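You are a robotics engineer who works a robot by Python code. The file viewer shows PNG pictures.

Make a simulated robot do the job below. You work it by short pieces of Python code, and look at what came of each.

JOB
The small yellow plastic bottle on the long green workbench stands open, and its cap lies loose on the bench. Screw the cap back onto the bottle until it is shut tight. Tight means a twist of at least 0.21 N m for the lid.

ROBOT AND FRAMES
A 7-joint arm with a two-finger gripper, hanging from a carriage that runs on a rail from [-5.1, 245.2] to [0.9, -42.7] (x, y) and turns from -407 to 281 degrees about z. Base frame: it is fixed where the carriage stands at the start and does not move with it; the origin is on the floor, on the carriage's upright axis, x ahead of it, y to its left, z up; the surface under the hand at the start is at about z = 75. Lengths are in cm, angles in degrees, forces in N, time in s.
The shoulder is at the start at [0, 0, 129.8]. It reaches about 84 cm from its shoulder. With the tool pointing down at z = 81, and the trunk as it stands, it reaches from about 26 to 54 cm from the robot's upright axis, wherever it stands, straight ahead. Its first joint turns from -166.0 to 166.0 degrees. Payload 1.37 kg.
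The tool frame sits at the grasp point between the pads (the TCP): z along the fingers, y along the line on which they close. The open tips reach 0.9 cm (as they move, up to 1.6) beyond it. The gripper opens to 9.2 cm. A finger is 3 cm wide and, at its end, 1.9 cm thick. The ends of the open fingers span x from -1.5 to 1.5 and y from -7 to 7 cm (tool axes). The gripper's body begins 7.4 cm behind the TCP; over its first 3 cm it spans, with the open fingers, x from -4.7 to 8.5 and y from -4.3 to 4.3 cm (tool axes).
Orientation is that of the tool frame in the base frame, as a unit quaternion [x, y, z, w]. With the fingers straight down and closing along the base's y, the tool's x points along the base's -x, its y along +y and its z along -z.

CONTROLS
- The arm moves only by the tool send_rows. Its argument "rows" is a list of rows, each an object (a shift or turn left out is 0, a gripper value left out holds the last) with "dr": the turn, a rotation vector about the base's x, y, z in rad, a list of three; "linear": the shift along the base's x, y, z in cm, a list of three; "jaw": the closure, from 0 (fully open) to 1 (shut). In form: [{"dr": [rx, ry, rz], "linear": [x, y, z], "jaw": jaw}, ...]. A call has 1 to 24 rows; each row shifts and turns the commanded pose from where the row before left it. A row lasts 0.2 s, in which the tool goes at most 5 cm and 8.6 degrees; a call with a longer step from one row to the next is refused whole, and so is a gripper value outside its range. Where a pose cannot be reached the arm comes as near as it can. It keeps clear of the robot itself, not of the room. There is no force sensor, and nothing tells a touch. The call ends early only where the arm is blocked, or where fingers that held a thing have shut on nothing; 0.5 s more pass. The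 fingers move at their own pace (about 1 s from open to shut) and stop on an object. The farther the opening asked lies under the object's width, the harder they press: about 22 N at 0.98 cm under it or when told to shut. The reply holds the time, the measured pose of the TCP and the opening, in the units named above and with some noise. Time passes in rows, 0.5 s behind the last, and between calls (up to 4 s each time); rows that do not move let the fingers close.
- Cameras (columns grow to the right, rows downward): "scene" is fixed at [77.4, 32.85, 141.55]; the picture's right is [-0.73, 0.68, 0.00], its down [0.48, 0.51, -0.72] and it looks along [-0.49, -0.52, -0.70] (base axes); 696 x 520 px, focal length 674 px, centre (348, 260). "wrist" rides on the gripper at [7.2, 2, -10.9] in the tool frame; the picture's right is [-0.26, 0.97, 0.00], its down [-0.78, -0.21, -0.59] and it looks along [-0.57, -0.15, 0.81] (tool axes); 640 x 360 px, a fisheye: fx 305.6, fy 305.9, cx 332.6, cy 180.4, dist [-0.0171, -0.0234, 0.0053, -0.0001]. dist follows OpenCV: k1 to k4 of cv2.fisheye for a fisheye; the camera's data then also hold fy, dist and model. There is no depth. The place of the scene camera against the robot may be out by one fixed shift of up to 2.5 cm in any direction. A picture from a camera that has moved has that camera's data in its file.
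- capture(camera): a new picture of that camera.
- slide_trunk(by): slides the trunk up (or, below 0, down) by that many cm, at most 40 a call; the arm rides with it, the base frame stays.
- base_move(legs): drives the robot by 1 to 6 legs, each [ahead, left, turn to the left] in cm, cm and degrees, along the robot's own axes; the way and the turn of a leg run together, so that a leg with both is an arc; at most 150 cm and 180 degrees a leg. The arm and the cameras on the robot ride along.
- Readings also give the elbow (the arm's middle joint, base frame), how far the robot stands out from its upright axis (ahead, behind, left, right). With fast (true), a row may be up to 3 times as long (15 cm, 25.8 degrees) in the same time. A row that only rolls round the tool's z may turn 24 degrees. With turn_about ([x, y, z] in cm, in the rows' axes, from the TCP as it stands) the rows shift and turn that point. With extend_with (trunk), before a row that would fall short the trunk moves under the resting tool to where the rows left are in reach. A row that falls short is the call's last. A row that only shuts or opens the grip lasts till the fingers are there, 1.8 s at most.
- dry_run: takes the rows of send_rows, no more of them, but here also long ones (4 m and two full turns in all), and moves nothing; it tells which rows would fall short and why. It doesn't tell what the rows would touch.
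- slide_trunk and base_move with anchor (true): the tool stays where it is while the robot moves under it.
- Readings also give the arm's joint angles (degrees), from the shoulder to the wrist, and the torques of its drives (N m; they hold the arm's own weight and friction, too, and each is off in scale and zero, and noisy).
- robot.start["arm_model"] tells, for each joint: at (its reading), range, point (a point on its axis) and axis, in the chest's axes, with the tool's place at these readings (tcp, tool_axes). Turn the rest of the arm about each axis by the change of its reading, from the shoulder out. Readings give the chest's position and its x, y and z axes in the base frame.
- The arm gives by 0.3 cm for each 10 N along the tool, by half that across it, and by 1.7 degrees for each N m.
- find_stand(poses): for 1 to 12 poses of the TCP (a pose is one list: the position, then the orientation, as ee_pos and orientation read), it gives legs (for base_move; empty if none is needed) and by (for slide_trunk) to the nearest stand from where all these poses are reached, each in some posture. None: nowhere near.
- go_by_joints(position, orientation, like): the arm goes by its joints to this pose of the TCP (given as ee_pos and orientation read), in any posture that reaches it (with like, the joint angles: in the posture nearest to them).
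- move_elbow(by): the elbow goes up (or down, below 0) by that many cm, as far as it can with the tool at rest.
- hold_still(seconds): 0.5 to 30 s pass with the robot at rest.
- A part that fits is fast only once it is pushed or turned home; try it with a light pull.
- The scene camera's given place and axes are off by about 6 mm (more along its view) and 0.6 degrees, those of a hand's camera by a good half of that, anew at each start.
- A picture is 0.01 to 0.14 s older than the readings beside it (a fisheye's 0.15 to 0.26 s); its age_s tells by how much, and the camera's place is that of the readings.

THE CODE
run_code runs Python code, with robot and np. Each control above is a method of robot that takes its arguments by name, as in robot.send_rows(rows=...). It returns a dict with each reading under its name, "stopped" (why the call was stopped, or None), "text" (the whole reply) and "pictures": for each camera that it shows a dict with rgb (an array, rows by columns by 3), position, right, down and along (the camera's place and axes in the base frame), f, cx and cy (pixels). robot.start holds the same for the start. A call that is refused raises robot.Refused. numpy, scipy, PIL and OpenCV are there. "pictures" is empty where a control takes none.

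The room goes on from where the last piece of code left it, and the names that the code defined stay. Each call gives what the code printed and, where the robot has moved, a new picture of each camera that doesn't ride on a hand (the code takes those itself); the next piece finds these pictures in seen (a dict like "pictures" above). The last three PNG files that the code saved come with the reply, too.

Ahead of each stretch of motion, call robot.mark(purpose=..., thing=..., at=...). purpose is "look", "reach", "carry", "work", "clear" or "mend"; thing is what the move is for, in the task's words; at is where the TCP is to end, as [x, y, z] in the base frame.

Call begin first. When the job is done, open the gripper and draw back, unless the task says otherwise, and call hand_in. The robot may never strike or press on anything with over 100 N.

Request:
begin()

```text
The code runs in /workdir/runs/start0.
time_s: 0.0
ee_pos: [41.02, 9.08, 103.37]
orientation: [0.001, 1.0, 0.0, 0.0]
finger_gap: 9.16
joint angles: [-20.7, -7.6, 93.1, 29.7, 0.0, -115.2, 20.7]
joint torques: [0.63, 10.22, 12.33, 10.22, -1.19, -0.3, 0.16]
elbow: [12.79, 4.66, 116.68]
trunk travel left (down, up): [-33.7, 32.3]
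robot x, y, heading: [-0.21, -0.01, -0.1]
stands out: [45.8, 9.4, 19.3, 12.2]
chest position: [-0.1, -0.13, 129.77]
chest axes: [[1.0, 0.0, 0.0], [0.0, 1.0, 0.0], [0.0, 0.0, 1.0]]
at 0 s; pictures: scene
```

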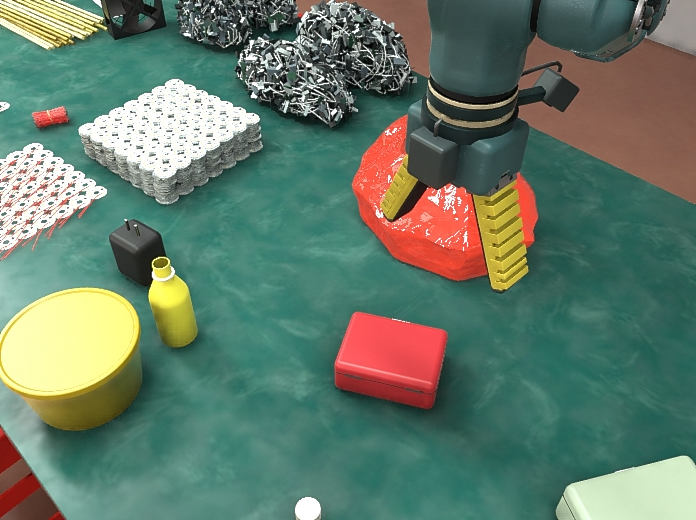

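```python
import json
from PIL import Image
s=robot.start
for k,v in s.items():
    if k not in('pictures',): print(k, v)
for c,p in s['pictures'].items():
    print(c,{k:v for k,v in p.items() if k!='rgb'})
w=robot.capture(camera='wrist')
print(w['text'])
pw=w['pictures']['wrist']
print({k:v for k,v in pw.items() if k!='rgb'})
Image.fromarray(pw['rgb']).resize((1280,720),Image.LANCZOS).save('w0.png')
ps=s['pictures']['scene']
im=Image.fromarray(ps['rgb'])
im.crop((100,210,260,370)).resize((960,960),Image.LANCZOS).save('s0.png')
im.crop((268,460,348,520)).resize((960,720),Image.LANCZOS).save('s1.png')
```

```text
stopped None
text time_s: 0.0
ee_pos: [41.02, 9.08, 103.37]
orientation: [0.001, 1.0, 0.0, 0.0]
finger_gap: 9.16
joint angles: [-20.7, -7.6, 93.1, 29.7, 0.0, -115.2, 20.7]
joint torques: [0.63, 10.22, 12.33, 10.22, -1.19, -0.3, 0.16]
elbow: [12.79, 4.66, 116.68]
trunk travel left (down, up): [-33.7, 32.3]
robot x, y, heading: [-0.21, -0.01, -0.1]
stands out: [45.8, 9.4, 19.3, 12.2]
chest position: [-0.1, -0.13, 129.77]
chest axes: [[1.0, 0.0, 0.0], [0.0, 1.0, 0.0], [0.0, 0.0, 1.0]]
time_s 0.0
ee_pos [41.02, 9.08, 103.37]
orientation [0.001, 1.0, 0.0, 0.0]
finger_gap 9.16
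joint angles [-20.7, -7.6, 93.1, 29.7, 0.0, -115.2, 20.7]
joint torques [0.63, 10.22, 12.33, 10.22, -1.19, -0.3, 0.16]
elbow [12.79, 4.66, 116.68]
trunk travel left (down, up) [-33.7, 32.3]
robot x, y, heading [-0.21, -0.01, -0.1]
stands out [45.8, 9.4, 19.3, 12.2]
chest position [-0.1, -0.13, 129.77]
chest axes [[1.0, 0.0, 0.0], [0.0, 1.0, 0.0], [0.0, 0.0, 1.0]]
arm_model {'at': [-20.71, -7.6, 93.07, 29.71, 0.0, -115.17, 20.7], 'range': [[-164.0, 164.0], [-66.0, 124.0], [-26.0, 95.0], [2.0, 147.0], [-164.0, 164.0], [-115.0, 115.0], [-172.0, 172.0]], 'point': [[0.0, 0.0, 9.83], [0.0, 0.0, 0.0], [-1.93, -0.73, -15.45], [12.87, 4.86, -13.19], [22.15, 8.37, -12.4], [41.05, 9.06, -3.97], [41.05, 9.06, -10.97]], 'axis': [[0.0, 0.0, -1.0], [0.3536, -0.9354, 0.0], [0.3536, -0.9354, 0.0], [0.3536, -0.9354, 0.0], [0.8466, 0.32, 0.4253], [0.3535, -0.9354, 0.0], [0.0001, 0.0, -1.0]], 'slides': [False, False, False, False, False, False, False], 'tcp': [41.05, 9.06, -26.27], 'tool_axes': [[-1.0, 0.0, -0.0001], [0.0, 1.0, 0.0], [0.0001, 0.0, -1.0]]}
scene {'position': array([ 77.4 ,  32.85, 141.55]), 'right': array([-0.7319,  0.6814,  0.    ]), 'down': array([ 0.4763,  0.5116, -0.7151]), 'along': array([-0.4872, -0.5234, -0.6991]), 'f': 673.6, 'cx': 348.0, 'cy': 260.0, 'age_s': 0.046}
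wrist {'position': array([ 33.93,  11.16, 114.46]), 'right': array([2.615e-01, 9.652e-01, 3.000e-04]), 'down': array([ 0.7796, -0.2115,  0.5895]), 'along': array([ 0.569 , -0.1539, -0.8078]), 'f': 305.6, 'cx': 332.6, 'cy': 180.4, 'fy': 305.9, 'dist': array([-0.0171, -0.0234,  0.0053, -0.0001]), 'model': 'fisheye', 'age_s': 0.217}
taken
{'position': array([ 33.93,  11.16, 114.46]), 'right': array([2.615e-01, 9.652e-01, 3.000e-04]), 'down': array([ 0.7796, -0.2115,  0.5895]), 'along': array([ 0.569 , -0.1539, -0.8078]), 'f': 305.6, 'cx': 332.6, 'cy': 180.4, 'fy': 305.9, 'dist': array([-0.0171, -0.0234,  0.0053, -0.0001]), 'model': 'fisheye', 'age_s': 0.217}
at 0 s; pictures: w0.png, s0.png, s1.png
```

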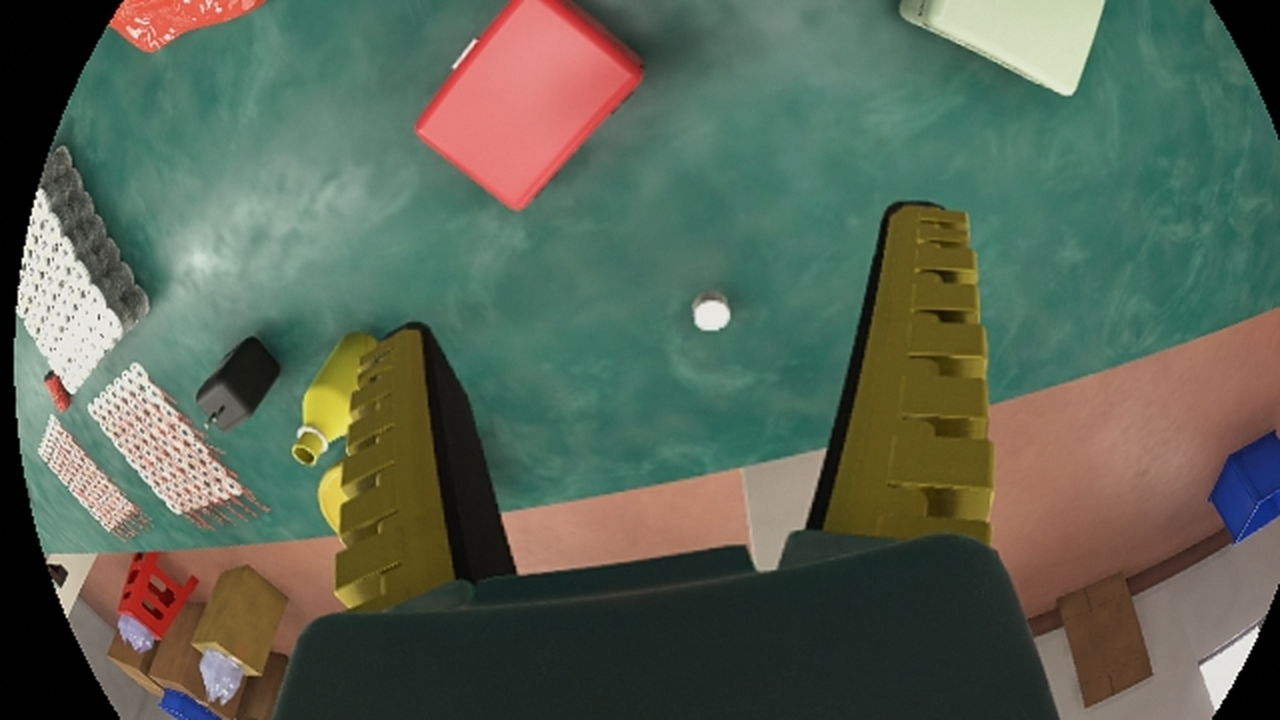

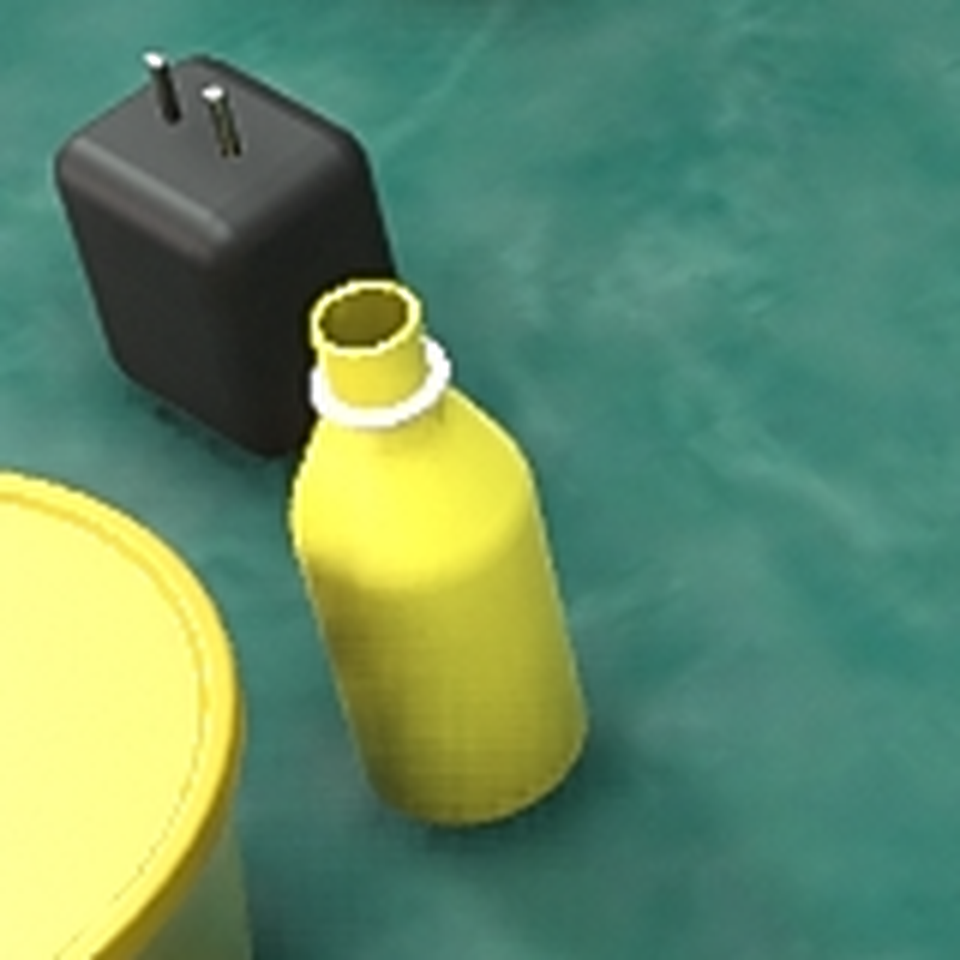

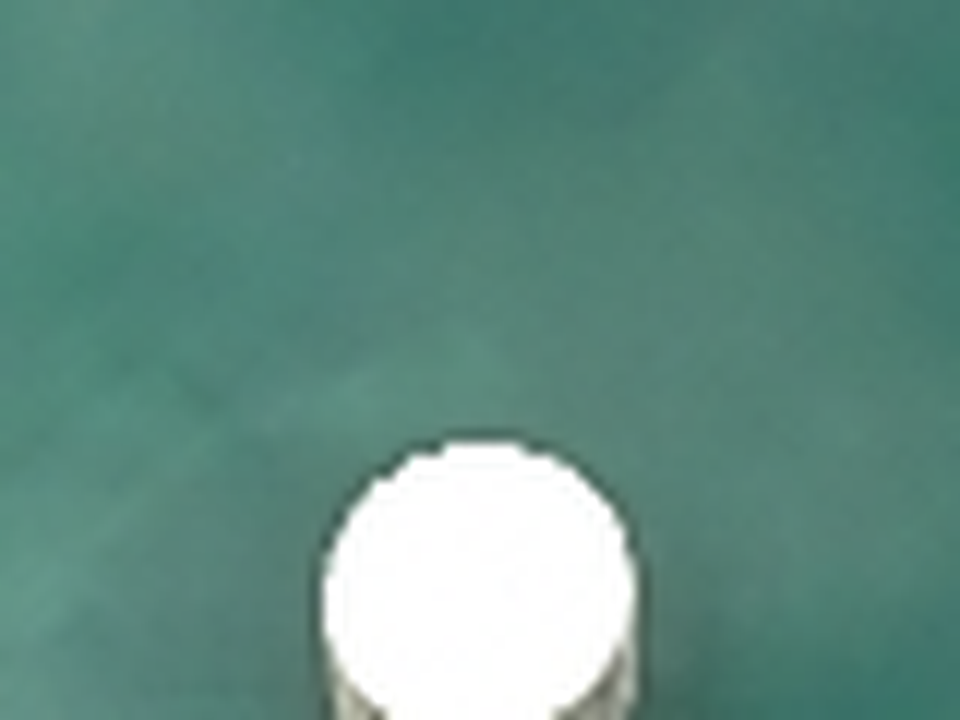

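```python
import cv2
from scipy.spatial.transform import Rotation as R
def ray(p,u,v):
    if p.get('model')=='fisheye':
        K=np.array([[p['f'],0,p['cx']],[0,p['fy'],p['cy']],[0,0,1]])
        x,y=cv2.fisheye.undistortPoints(np.array([[[u,v]]],float),K,np.array(p['dist']))[0,0]
    else:
        x=(u-p['cx'])/p['f'];y=(v-p['cy'])/p['f']
    d=x*p['right']+y*p['down']+p['along']
    return np.array(p['position']),d/np.linalg.norm(d)
def proj(p,P):
    P=np.atleast_2d(P)-p['position']
    c=np.stack([P@p['right'],P@p['down'],P@p['along']],1)
    if p.get('model')=='fisheye':
        r=np.hypot(c[:,0],c[:,1]);th=np.arctan2(r,c[:,2]);k=p['dist']
        td=th*(1+k[0]*th**2+k[1]*th**4+k[2]*th**6+k[3]*th**8)
        return np.stack([p['cx']+p['f']*td*c[:,0]/r,p['cy']+p['fy']*td*c[:,1]/r],1)
    return np.stack([p['cx']+p['f']*c[:,0]/c[:,2],p['cy']+p['f']*c[:,1]/c[:,2]],1)
def onz(p,u,v,z):
    o,d=ray(p,u,v);return o+d*(z-o[2])/d[2]
def tri(rs):
    A=sum(np.eye(3)-np.outer(d,d) for o,d in rs);b=sum((np.eye(3)-np.outer(d,d))@o for o,d in rs)
    P=np.linalg.solve(A,b);return P,[np.linalg.norm(np.cross(P-o,d)) for o,d in rs]
np.set_printoptions(precision=3,suppress=True)
print('cap',tri([ray(ps,307.5,509.5),ray(pw,355.5,157.3)]))
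print('mouth',tri([ray(ps,160.7,262.5),ray(pw,152,226)]))
for z in (75,76,77): print(onz(ps,307.5,509.5,z),onz(pw,355.5,157.3,z))
print('base',onz(ps,179,331,75))
Image.fromarray(pw['rgb']).crop((130,150,220,250)).resize((900,1000),Image.LANCZOS).save('w0.png')
Image.fromarray(pw['rgb']).crop((330,130,380,180)).resize((900,900),Image.LANCZOS).save('w1.png')
```

```text
cap (array([58.804,  7.557, 74.898]), [np.float64(0.6179438943451055), np.float64(0.6179438943450942)])
mouth (array([ 55.114, -23.321,  85.992]), [np.float64(0.08222223244760327), np.float64(0.0822222324476048)])
[58.983  6.97  75.   ] [58.443  8.14  75.   ]
[59.259  7.359 76.   ] [57.822  8.216 76.   ]
[59.536  7.748 77.   ] [57.201  8.293 77.   ]
base [ 55.628 -22.182  75.   ]
at 0 s; pictures: w0.png, w1.png
```

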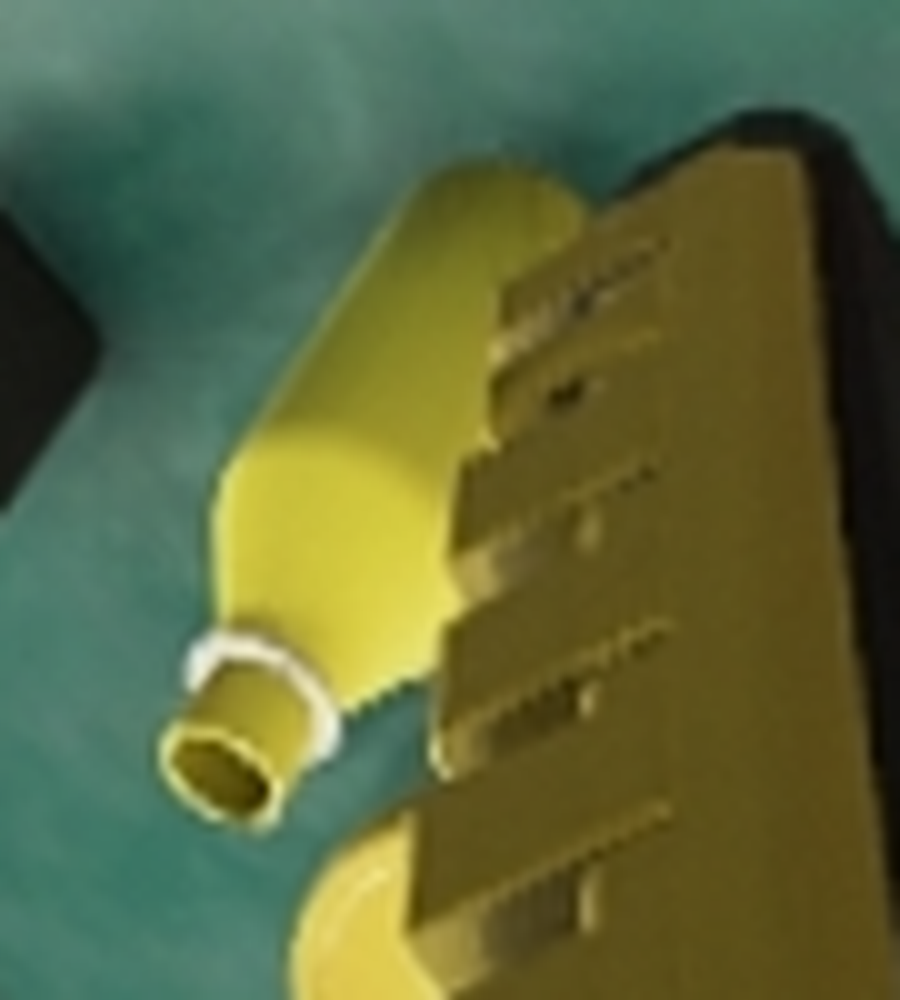

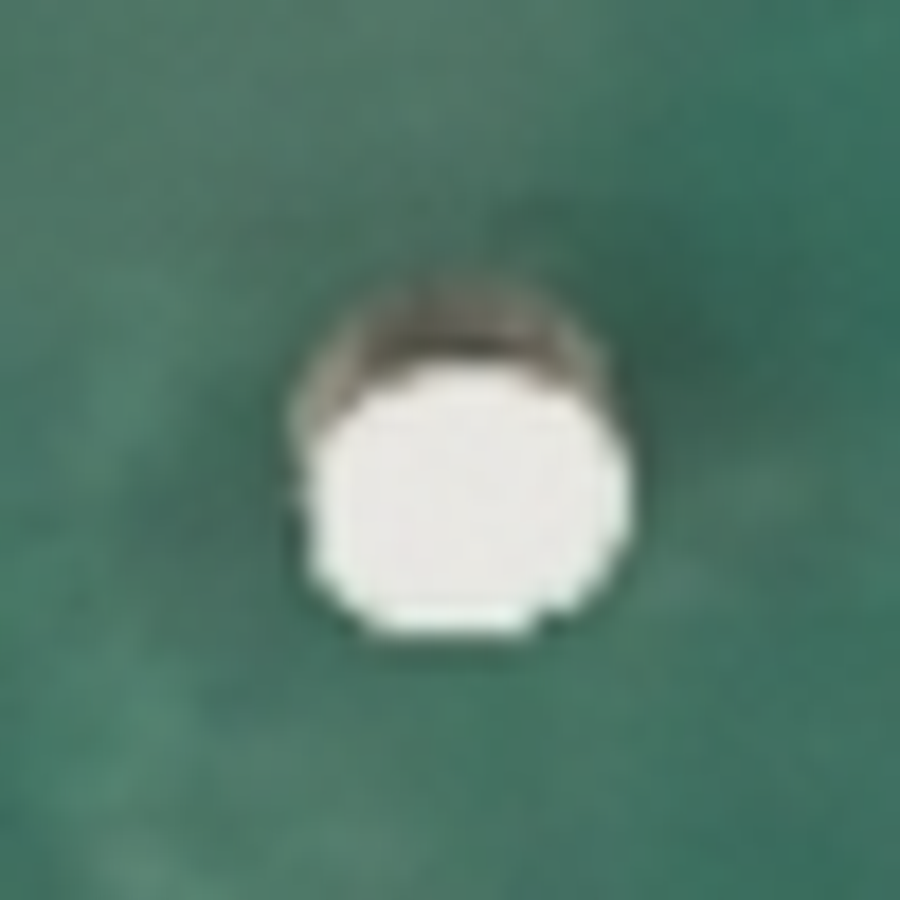

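```python
print([k for k in w.keys()])
def quat(psi): return (R.from_euler('z',psi,degrees=True)*R.from_quat([0,1,0,0])).as_quat()
poses=[[57.5,8.2,76.5]+list(quat(70)),[57.5,8.2,93]+list(quat(70)),[54.5,-22,94]+list(quat(100)),[54.5,-22,87]+list(quat(149)),[54.5,-22,87]+list(quat(-100))]
poses=[[float(x) for x in p] for p in poses]
print(robot.find_stand(poses=poses)['text'])
print(robot.dry_run(rows=[{'linear':[16.5,-0.9,-15],'dr':[0,0,1.2]},{'linear':[0,0,-12]}])['text'])
am=s['arm_model']
def fk(q,chest=np.zeros(3),jac=False):
    pts=[np.array(p,float) for p in am['point']];ax=[np.array(a,float) for a in am['axis']]
    t=np.array(am['tcp'],float);T=np.array(am['tool_axes'],float).T
    for i in range(7):
        r=R.from_rotvec(ax[i]/np.linalg.norm(ax[i])*np.radians(q[i]-am['at'][i]))
        for j in range(i+1,7):
            pts[j]=pts[i]+r.apply(pts[j]-pts[i]);ax[j]=r.apply(ax[j])
        t=pts[i]+r.apply(t-pts[i]);T=r.as_matrix()@T
    if jac:
        return np.array([np.r_[np.cross(ax[i],t-pts[i])/100,ax[i]] for i in range(7)]).T
    return t+chest,T
P=np.array(am['point']);print(np.linalg.norm(np.diff(P,axis=0),axis=1))
im.crop((360,40,600,310)).resize((960,1080),Image.LANCZOS).save('s0.png')
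```

```text
['stopped', 'text', 'taken', 'pictures']
legs: None
by: None
would fall short: row 2 (row 2: the arm is stretched; short by 11.1 cm and 0.0 degrees; the last pose is in reach with the trunk moved by -15.0 cm; with extend_with the robot looks for a place from which the rows are in reach)
[ 9.83  15.587 15.981  9.953 20.706  7.   ]
at 0 s; pictures: scene, s0.png
```

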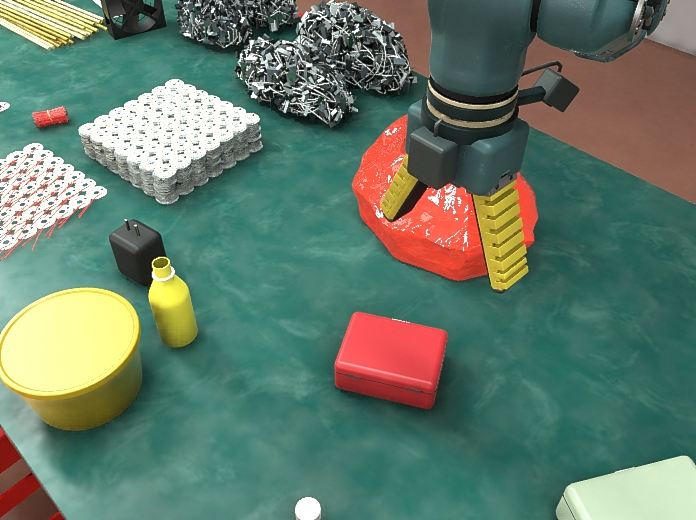

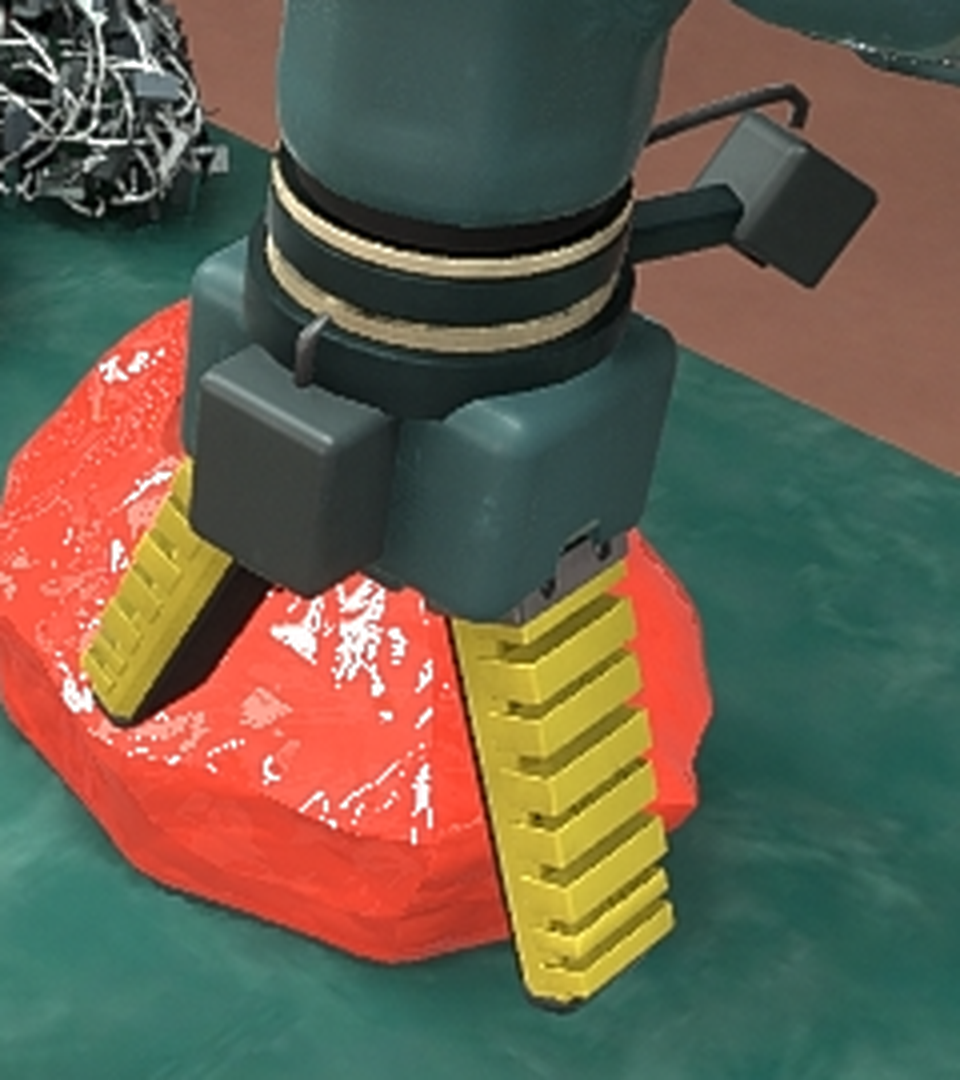

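```python
for p in poses: print(np.round(p,2),robot.find_stand(poses=[p])['text'].replace('\n',' '))
print(robot.find_stand(poses=poses[:2])['text'])
print(robot.find_stand(poses=poses[2:])['text'])
for dz in (0,-3,-5,-8,-10,-12):
    print(dz,robot.dry_run(rows=[{'linear':[16.5,-0.9,dz],'dr':[0,0,1.2]}])['text'])
for dz in (0,5,10,15):
    print(dz,robot.dry_run(rows=[{'linear':[16.5,-0.9,0],'dr':[0,0,1.2]},{'linear':[0,0,dz]},{'linear':[-3,-30,0],'dr':[0,0,1.35]},{'dr':[0,0,-2.8]},{'dr':[0,0,-2.8]}])['text'])
```

```text
[57.5   8.2  76.5  -0.57  0.82  0.    0.  ] legs: [] by: -30.0
[57.5   8.2  93.   -0.57  0.82  0.    0.  ] legs: [] by: -10.0
[ 54.5  -22.    94.    -0.77   0.64   0.     0.  ] legs: [[0.36, -17.33, 0.0]] by: -10.0
[ 54.5  -22.    87.    -0.96   0.27   0.     0.  ] legs: [[0.36, -17.33, 0.0]] by: -20.0
[ 54.5  -22.    87.     0.77   0.64   0.     0.  ] legs: [[0.36, -17.33, 0.0]] by: -20.0
legs: [[-0.04, 2.03, 0.0]]
by: -20.0
legs: [[0.43, -20.46, 0.0]]
by: -20.0
0 every row is in reach
-3 every row is in reach
-5 every row is in reach
-8 every row is in reach
-10 every row is in reach
-12 every row is in reach
0 every row is in reach
5 every row is in reach
10 every row is in reach
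15 every row is in reach
at 0 s; pictures: scene
```

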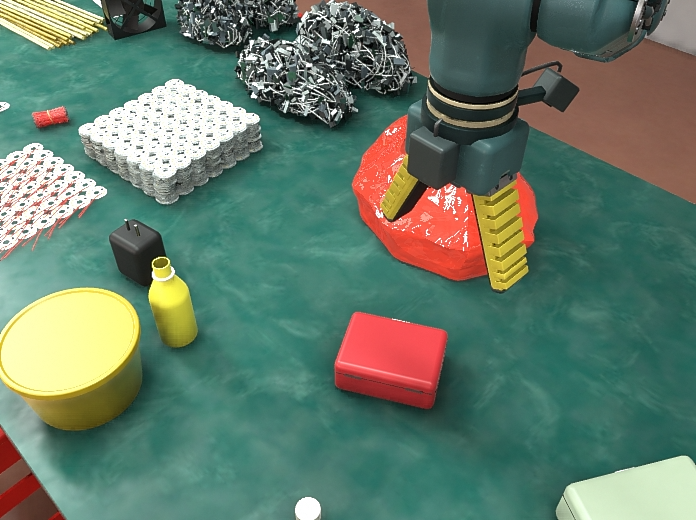

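```python
log=[];shots=[]
last=s
def show(r):
    print('t',r['time_s'],'pos',r['ee_pos'],'psi %.2f tilt'%yaw(r),tilt(r),'gap',r['finger_gap'],'stop',r['stopped']);print('   q',r['joint angles'],'tau',r['joint torques'],'chest',r['chest position'])
def yaw(r):
    x=R.from_quat(r['orientation']).apply([1,0,0]);return np.degrees(np.arctan2(-x[1],-x[0]))
def tilt(r):
    z=R.from_quat(r['orientation']).apply([0,0,1]);return np.degrees(z[:2])
def send(rows,quiet=False,**k):
    global last
    r=robot.send_rows(rows=rows,**k);last=r;log.append(r)
    if not quiet: show(r)
    return r
def mkrows(d,dpsi=0,jaw=None,n=None,smooth=True):
    d=np.array(d,float)
    if n is None: n=int(np.ceil(max(np.linalg.norm(d)/3.0,abs(dpsi)/5.5,1)))
    t=np.linspace(0,1,n+1);u=(0.5*t+0.5*(3*t**2-2*t**3)) if smooth else t
    rows=[]
    for a in np.diff(u):
        row={'linear':[float(x) for x in d*a],'dr':[0,0,float(np.radians(dpsi)*a)]}
        if jaw is not None: row['jaw']=jaw
        rows.append(row)
    return rows
def snap(cam='wrist',n=3):
    L=[robot.capture(camera=cam)['pictures'][cam] for i in range(n)]
    p=dict(L[-1]);p['rgb']=np.mean([l['rgb'] for l in L],0).round().astype(np.uint8)
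    for k in('position','right','down','along'): p[k]=np.mean([l[k] for l in L],0)
    p['r']={k:v for k,v in last.items() if k!='pictures'};p['cam']=cam
    shots.append(p);return p
def crop(p,c,h,name,size=900):
    u,v=int(round(c[0])),int(round(c[1]))
    Image.fromarray(p['rgb']).crop((u-h,v-h,u+h,v+h)).resize((size,size),Image.BICUBIC).save(name);print(name,'origin',u-h,v-h,'scale',size/2/h)
def full(p,name): Image.fromarray(p['rgb']).resize((p['rgb'].shape[1]*2,p['rgb'].shape[0]*2),Image.LANCZOS).save(name)
W0=snap();S0=snap('scene')
print('bag',onz(ps,445,200,80))
robot.mark(purpose='reach',thing='the cap',at=[57.5,8.2,76.8])
send(mkrows([16.5,-0.9,-1],70,jaw=0.42,n=11))
W1=snap()
last=robot.slide_trunk(by=-18);show(last)
W2=snap()
full(W1,'w1.png');full(W2,'w2.png')
```

```text
bag [ 15.887 -12.76   80.   ]
t 2.6 pos [57.54, 8.18, 102.49] psi 69.80 tilt [-0.122 -0.225] gap 5.37 stop None
   q [-14.1, 56.3, 33.6, 7.1, -0.2, -97.3, -55.8] tau [0.81, 15.61, 12.19, 11.2, -1.4, -0.3, 0.16] chest [-0.08, -0.12, 129.78]
t 5.6 pos [57.57, 8.2, 84.43] psi 69.80 tilt [ 0.131 -0.188] gap 5.37 stop None
   q [-14.2, 54.6, 30.3, 15.0, -0.2, -100.0, -55.7] tau [0.31, 16.61, 12.15, 10.36, -1.25, -0.25, 0.18] chest [0.02, -0.05, 111.99]
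at 6 s; pictures: scene, w1.png, w2.png
```

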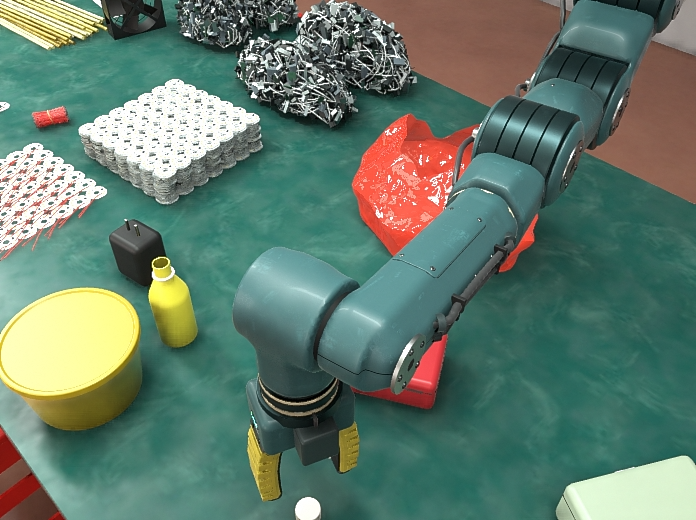

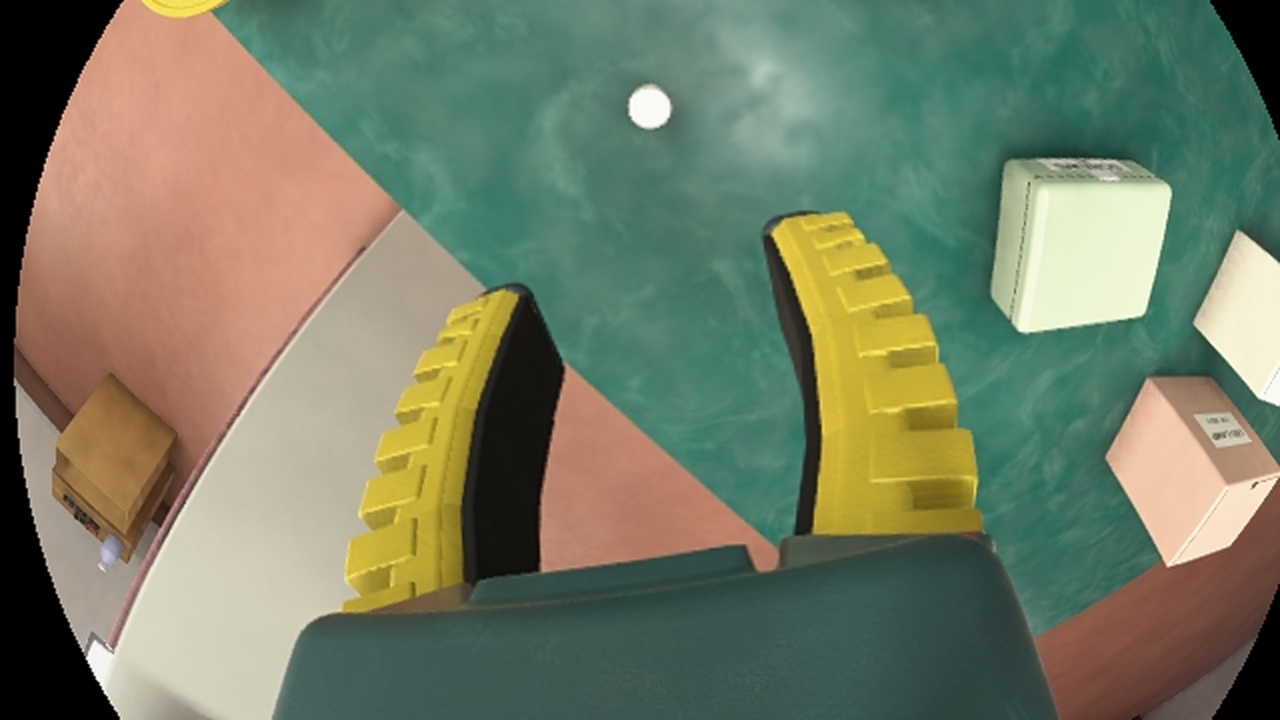

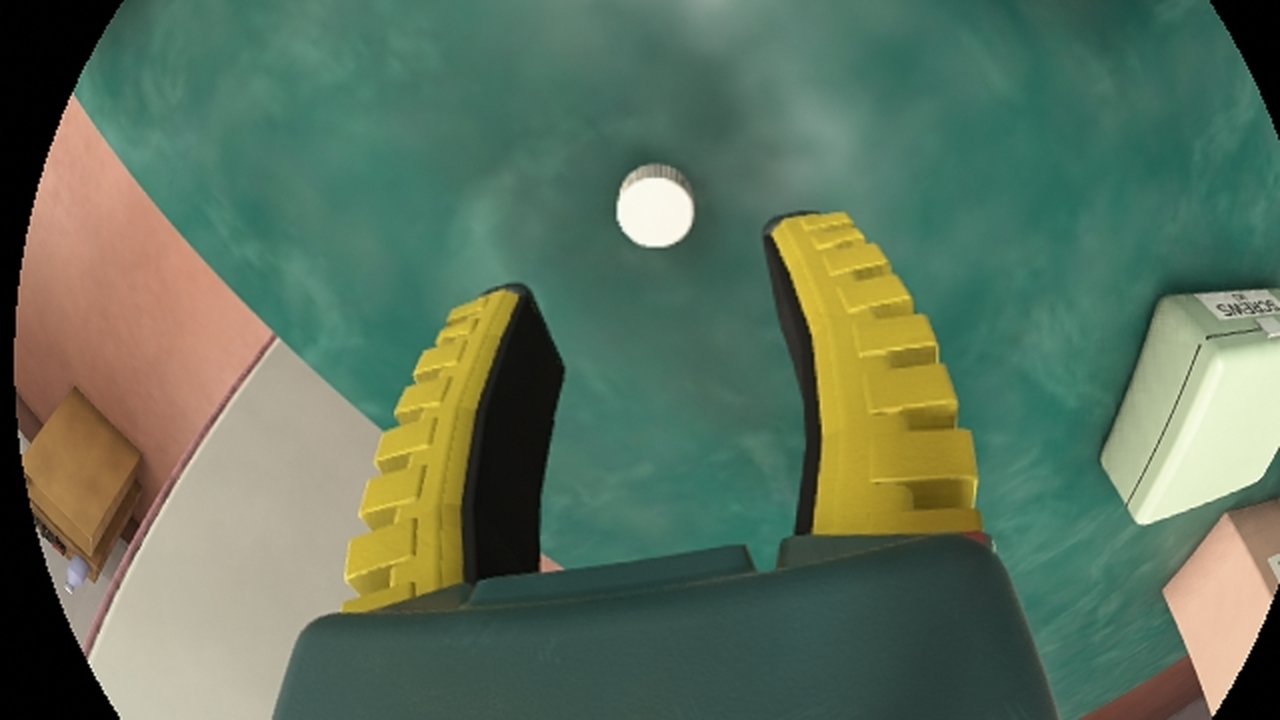

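```python
from scipy import ndimage as ni
from scipy.optimize import least_squares
def edge_pts(p,c,r0,r1,angs=None,chan=lambda a:a.min(2)):
    g=chan(p['rgb'].astype(float));out=[]
    for a in (np.radians(np.arange(0,360,6)) if angs is None else np.radians(angs)):
        rr=np.arange(r0,r1,0.1);x=c[0]+rr*np.cos(a);y=c[1]+rr*np.sin(a)
        v=ni.map_coordinates(g,[y,x],order=1);d=ni.gaussian_filter1d(v,5,order=1);i=np.argmin(d)
        out.append([x[i],y[i]])
    return np.array(out)
E0=edge_pts(W0,(355.7,157),4,12);E1=edge_pts(W1,(324.5,53),6,15);E2=edge_pts(W2,(327.5,105.5),12,24)
def circ(p,E,z):
    Q=np.array([onz(p,u,v,z) for u,v in E])[:,:2]
    f=least_squares(lambda a:np.hypot(*(Q-a[:2]).T)-a[2],np.r_[Q.mean(0),1],loss='soft_l1',f_scale=0.03)
    return np.r_[f.x,np.std(f.fun)]
for z in (75.5,76,76.5,77,77.5):
    print(z,circ(W0,E0,z),circ(W1,E1,z),circ(W2,E2,z))
crop(W2,(327,103),30,'w1.png')
S2=snap('scene');crop(S2,(303,460),60,'s0.png')
print(W2['position'],W2['right'],W2['down'],W2['along'])
```

```text
75.5 [58.166  8.172  1.35   0.041] [58.83   8.054  1.343  0.071] [58.264  8.477  1.345  0.082]
76 [57.855  8.21   1.333  0.04 ] [58.758  7.975  1.326  0.07 ] [58.138  8.32   1.311  0.079]
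76.5 [57.544  8.248  1.315  0.039] [58.686  7.896  1.308  0.069] [58.013  8.163  1.278  0.077]
77 [57.233  8.287  1.298  0.039] [58.614  7.817  1.29   0.068] [57.888  8.006  1.244  0.075]
77.5 [56.922  8.325  1.281  0.038] [58.542  7.738  1.273  0.067] [57.763  7.849  1.21   0.073]
w1.png origin 297 73 scale 15.0
s0.png origin 243 400 scale 7.5
[53.27  2.22 95.46] [-0.815  0.579 -0.003] [0.469 0.662 0.585] [ 0.341  0.475 -0.811]
at 6 s; pictures: w1.png, s0.png
```

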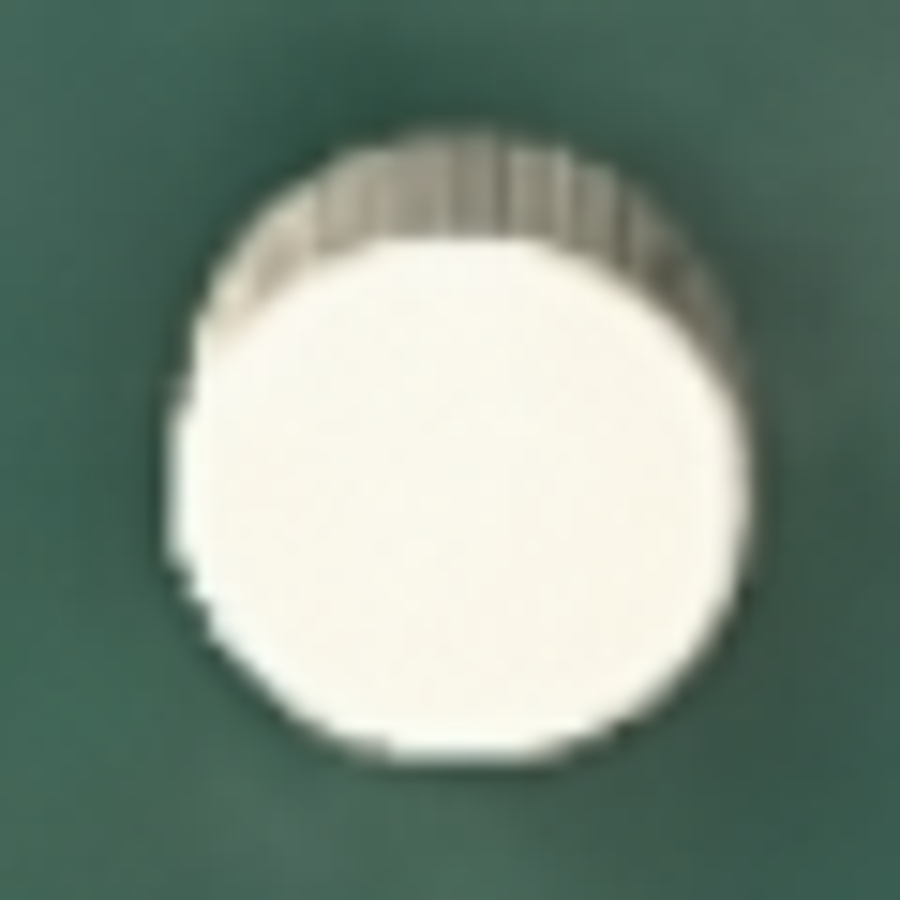

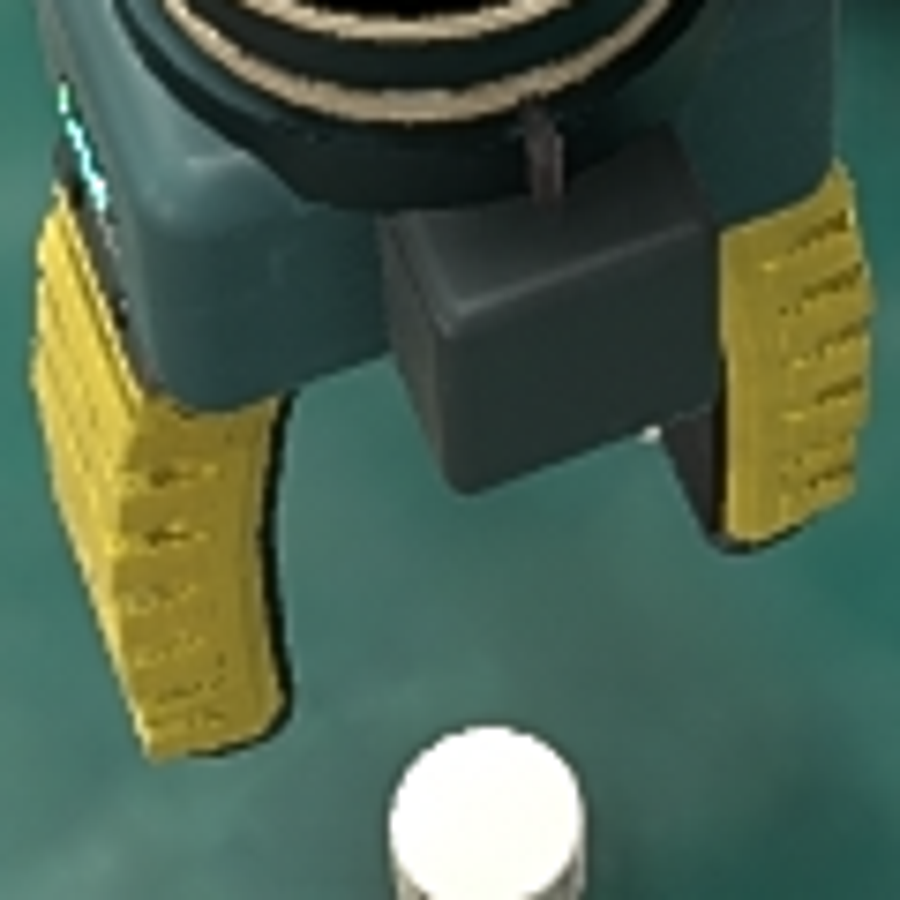

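```python
for W in (W0,W1,W2):
    Rt=R.from_quat(W['r']['orientation']).as_matrix()
    print(W['position'],Rt.T@(W['position']-W['r']['ee_pos']),Rt.T@W['right'],Rt.T@W['down'],Rt.T@W['along'],W['age_s'])
def ortho(p,z,x0,x1,y0,y1,res=0.1):
    xs=np.arange(x0,x1,res);ys=np.arange(y0,y1,res);X,Y=np.meshgrid(xs,ys[::-1])
    uv=proj(p,np.stack([X.ravel(),Y.ravel(),np.full(X.size,z)],1)).astype(np.float32)
    return cv2.remap(p['rgb'],uv[:,0].reshape(X.shape),uv[:,1].reshape(X.shape),cv2.INTER_CUBIC)
def enh(a):
    g=a.astype(float).mean(2);g=np.log(g+5);h=ni.gaussian_filter(g,1)-ni.gaussian_filter(g,10);return np.clip(128+h*2000,0,255).astype(np.uint8)
O=[ortho(p,75,35,80,-15,35) for p in (W0,W1,W2,S0)]
Image.fromarray(np.vstack([np.hstack(O),np.dstack([np.hstack([enh(o) for o in O])]*3)])).save('o.png')
W2b=snap(n=6);print(W2b['position'],W2b['right'],W2b['along'],circ(W2b,edge_pts(W2b,(327.5,105.5),12,24),76.3))
```

```text
[ 33.93  11.16 114.46] [  7.094   2.066 -11.09 ] [-0.26   0.966 -0.   ] [-0.78 -0.21 -0.59] [-0.569 -0.153  0.808] 0.217
[ 53.38   2.08 113.41] [  7.21    1.804 -10.887] [-0.26   0.966 -0.001] [-0.78  -0.21  -0.589] [-0.569 -0.152  0.808] 0.239
[53.27  2.22 95.46] [  7.122   1.934 -11.02 ] [-0.262  0.965 -0.001] [-0.782 -0.213 -0.586] [-0.565 -0.153  0.811] 0.219
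[53.27  2.22 95.46] [-0.815  0.579 -0.003] [ 0.341  0.475 -0.811] [58.064  8.226  1.291  0.078]
at 6 s; pictures: o.png
```

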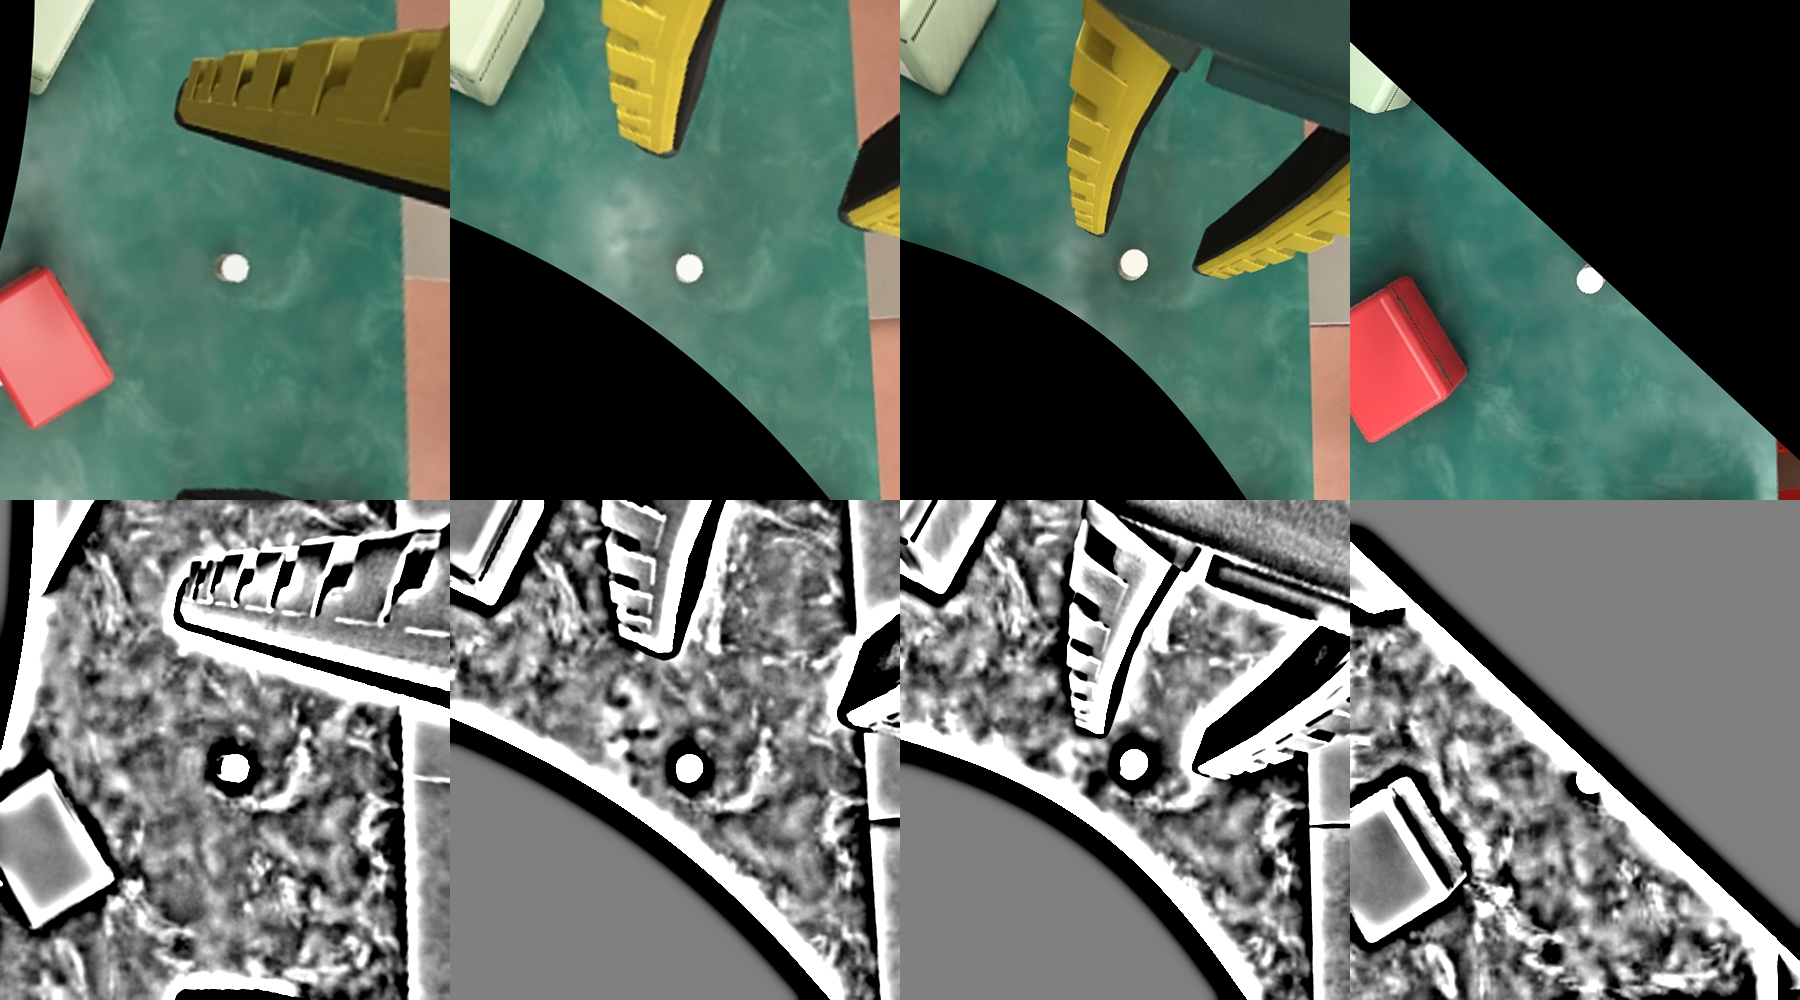

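```python
Z={'linear':[0,0,0]}
robot.mark(purpose='reach',thing='the cap',at=[57.9,8.2,76.8])
send(mkrows([0.4,0.0,-4.9],0,jaw=0.55,n=4)+[Z,Z])
W3=snap();full(W3,'w1.png')
print(proj(W3,[57.9,8.2,76.3]))
```

```text
t 6.9 pos [57.95, 8.31, 79.38] psi 69.80 tilt [ 0.131 -0.188] gap 4.28 stop None
   q [-14.1, 56.1, 22.8, 14.1, -0.2, -93.0, -55.7] tau [-0.22, 16.17, 12.26, 11.51, -1.34, -0.4, 0.16] chest [0.02, -0.05, 111.99]
[[333.641 134.48 ]]
at 7 s; pictures: scene, w1.png
```

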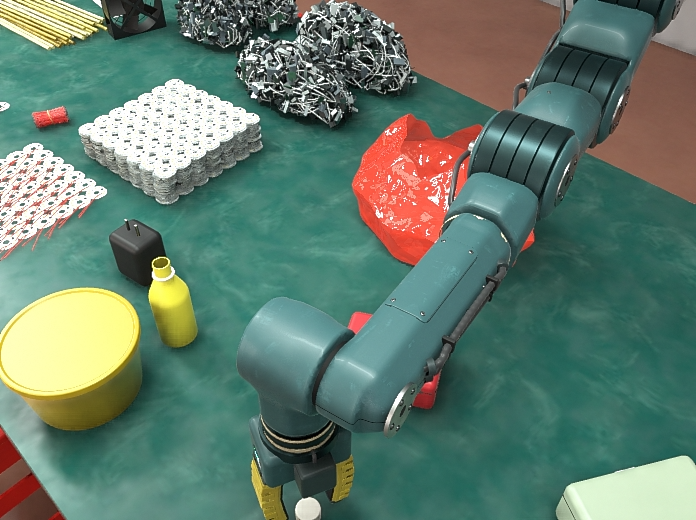

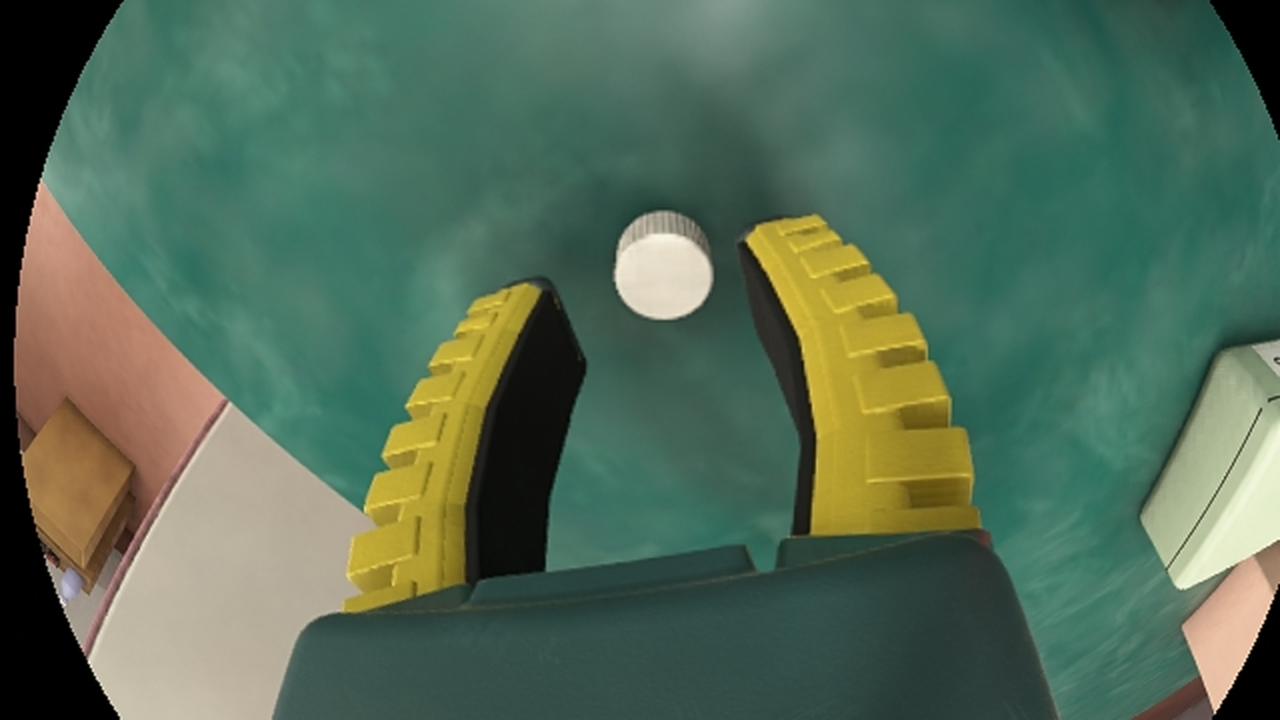

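```python
def greenmask(a):
    a=a.astype(float);m=(a[...,1]>a[...,0]*1.15+4)&(a[...,1]>a[...,2]*1.05)&(a[...,2]>a[...,0]*1.05)&(a[...,1]>55)
    return ni.binary_erosion(ni.binary_closing(m,iterations=1),iterations=4)
def hp(a):
    m=greenmask(a).astype(float);g=np.log(a[...,0].astype(float)*0.6+a[...,1]*0.2+a[...,2]*0.2+5)
    f=lambda s:ni.gaussian_filter(g*m,s)/(ni.gaussian_filter(m,s)+1e-6)
    return ((f(1.3)-f(7))*m).astype(np.float32),m
def match(pa,pb,z,box,res=0.1,h=22,sr=22,thr=0.7,step=22):
    A,ma=hp(ortho(pa,z,*box,res));B,mb=hp(ortho(pb,z,*box,res));out=[]
    ys=np.arange(box[2],box[3],res)[::-1]
    for i in range(h+sr,A.shape[0]-h-sr,step):
        for j in range(h+sr,A.shape[1]-h-sr,step):
            if ma[i-h:i+h+1,j-h:j+h+1].mean()<0.97 or mb[i-h:i+h+1,j-h:j+h+1].mean()<0.97: continue
            c=cv2.matchTemplate(B[i-h-sr:i+h+sr+1,j-h-sr:j+h+sr+1],A[i-h:i+h+1,j-h:j+h+1],cv2.TM_CCOEFF_NORMED)
            a,b=np.unravel_index(c.argmax(),c.shape)
            if c.max()<thr or min(a,b)==0 or max(a,b)==2*sr: continue
            da=0.5*(c[a-1,b]-c[a+1,b])/(c[a-1,b]+c[a+1,b]-2*c[a,b]);db=0.5*(c[a,b-1]-c[a,b+1])/(c[a,b-1]+c[a,b+1]-2*c[a,b])
            Pa=np.array([box[0]+j*res,ys[i],z]);Pb=Pa+[(b+db-sr)*res,-(a+da-sr)*res,0]
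            out.append(np.r_[proj(pa,Pa)[0],proj(pb,Pb)[0]])
    return np.array(out).reshape(-1,4)
def camrays(p,uv):
    uv=np.array(uv,float).reshape(-1,2)
    if p.get('model')=='fisheye':
        x=(uv[:,0]-p['cx'])/p['f'];y=(uv[:,1]-p['cy'])/p['fy'];td=np.hypot(x,y);th=td.copy();k=p['dist']
        for i in range(20): th=td/(1+k[0]*th**2+k[1]*th**4+k[2]*th**6+k[3]*th**8)
        return np.stack([np.sin(th)*x/td,np.sin(th)*y/td,np.cos(th)],1)
    d=np.stack([(uv[:,0]-p['cx'])/p['f'],(uv[:,1]-p['cy'])/p['f'],np.ones(len(uv))],1);return d/np.linalg.norm(d,axis=1)[:,None]
def axes(p): return np.stack([p['right'],p['down'],p['along']],1)
def onzs(p,uv,z):
    d=camrays(p,uv)@axes(p).T;return p['position']+d*((z-p['position'][2])/d[:,2])[:,None]
def adj(p,m,e=np.zeros(6)):
    A=R.from_matrix(axes(p)).as_matrix();q=dict(p);q['position']=p['position']+A@m[:3]+e[:3]
    A=R.from_rotvec(np.radians(e[3:])).as_matrix()@A@R.from_rotvec(np.radians(m[3:])).as_matrix()
    q['right'],q['down'],q['along']=A.T;return q
box=(20,80,-40,50)
views=[W0,W2,W3,S0]
M={(a,b):match(views[a],views[b],75,box) for a,b in[(0,1),(0,2),(1,2),(0,3),(1,3),(2,3)]}
print({k:len(v) for k,v in M.items()})
E3=edge_pts(W3,(331.7,137.7),17,29,angs=np.arange(-20,200,5));E3=np.vstack([E3,edge_pts(W3,(331.7,137.7),17,26,angs=np.arange(235,335,5))])
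E2=edge_pts(W2,(327.5,105.5),12,24,angs=np.r_[-20:200:5,240:335:5])
caps={0:E0,1:E2,2:E3}
def unpack(x):
    V=[adj(v,x[0:6],x[17+6*i:23+6*i]) for i,v in enumerate(views[:3])]+[adj(S0,np.zeros(6),x[6:12])];return V
def res(x):
    V=unpack(x);r=[x[:3]/0.25,x[3:6]/0.3,x[6:9]/1.5,x[9:12]/0.5]
    for i in range(3): r+=[x[17+6*i:20+6*i]/0.06,x[20+6*i:23+6*i]/0.12]
    for (a,b),m in M.items():
        if len(m):
            d=((onzs(V[a],m[:,:2],x[12])-onzs(V[b],m[:,2:],x[12]))[:,:2]/0.07).ravel();r.append(d/(1+(d/2)**2)**0.4)
    for i,E in caps.items():
        r.append((np.linalg.norm(onzs(V[i],E,x[15])[:,:2]-x[13:15],axis=1)-x[16])/0.1)
    return np.concatenate(r)
x0=np.zeros(35);x0[12:17]=[75,57.9,8.2,76.3,1.3]
f=least_squares(res,x0);x=f.x;sd=np.sqrt(np.diag(np.linalg.inv(f.jac.T@f.jac)))
print('mount',x[:6],sd[:6]);print('scene',x[6:12]);print('table,cap',x[12:17],sd[12:17]);print(x[17:].reshape(-1,6),np.std(f.fun))
V=unpack(x)
for z in (76,76.3,76.6): print(z,circ(W2,E2,z),circ(W3,E3,z))
crop(W3,(330,140),75,'w1.png',1200)
```

```text
{(0, 1): 74, (0, 2): 72, (1, 2): 94, (0, 3): 95, (1, 3): 40, (2, 3): 28}
mount [ 0.14   0.1    0.087 -0.054  0.329  0.18 ] [0.105 0.167 0.208 0.076 0.158 0.204]
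scene [-0.489  1.387  0.418 -0.051  0.46  -0.29 ]
table,cap [74.749 57.994  8.58  76.233  1.302] [0.266 0.098 0.096 0.268 0.009]
[[ 0.011 -0.004 -0.008  0.01   0.007  0.022]
 [ 0.017 -0.003 -0.017  0.134 -0.106 -0.022]
 [-0.027  0.005  0.025 -0.089  0.137  0.007]] 0.40956079876921553
76 [58.136  8.331  1.305  0.047] [58.229  8.457  1.307  0.014]
76.3 [58.061  8.237  1.284  0.047] [58.134  8.328  1.28   0.014]
76.6 [57.986  8.143  1.264  0.046] [58.04   8.198  1.253  0.014]
w1.png origin 255 65 scale 8.0
at 7 s; pictures: w1.png
```

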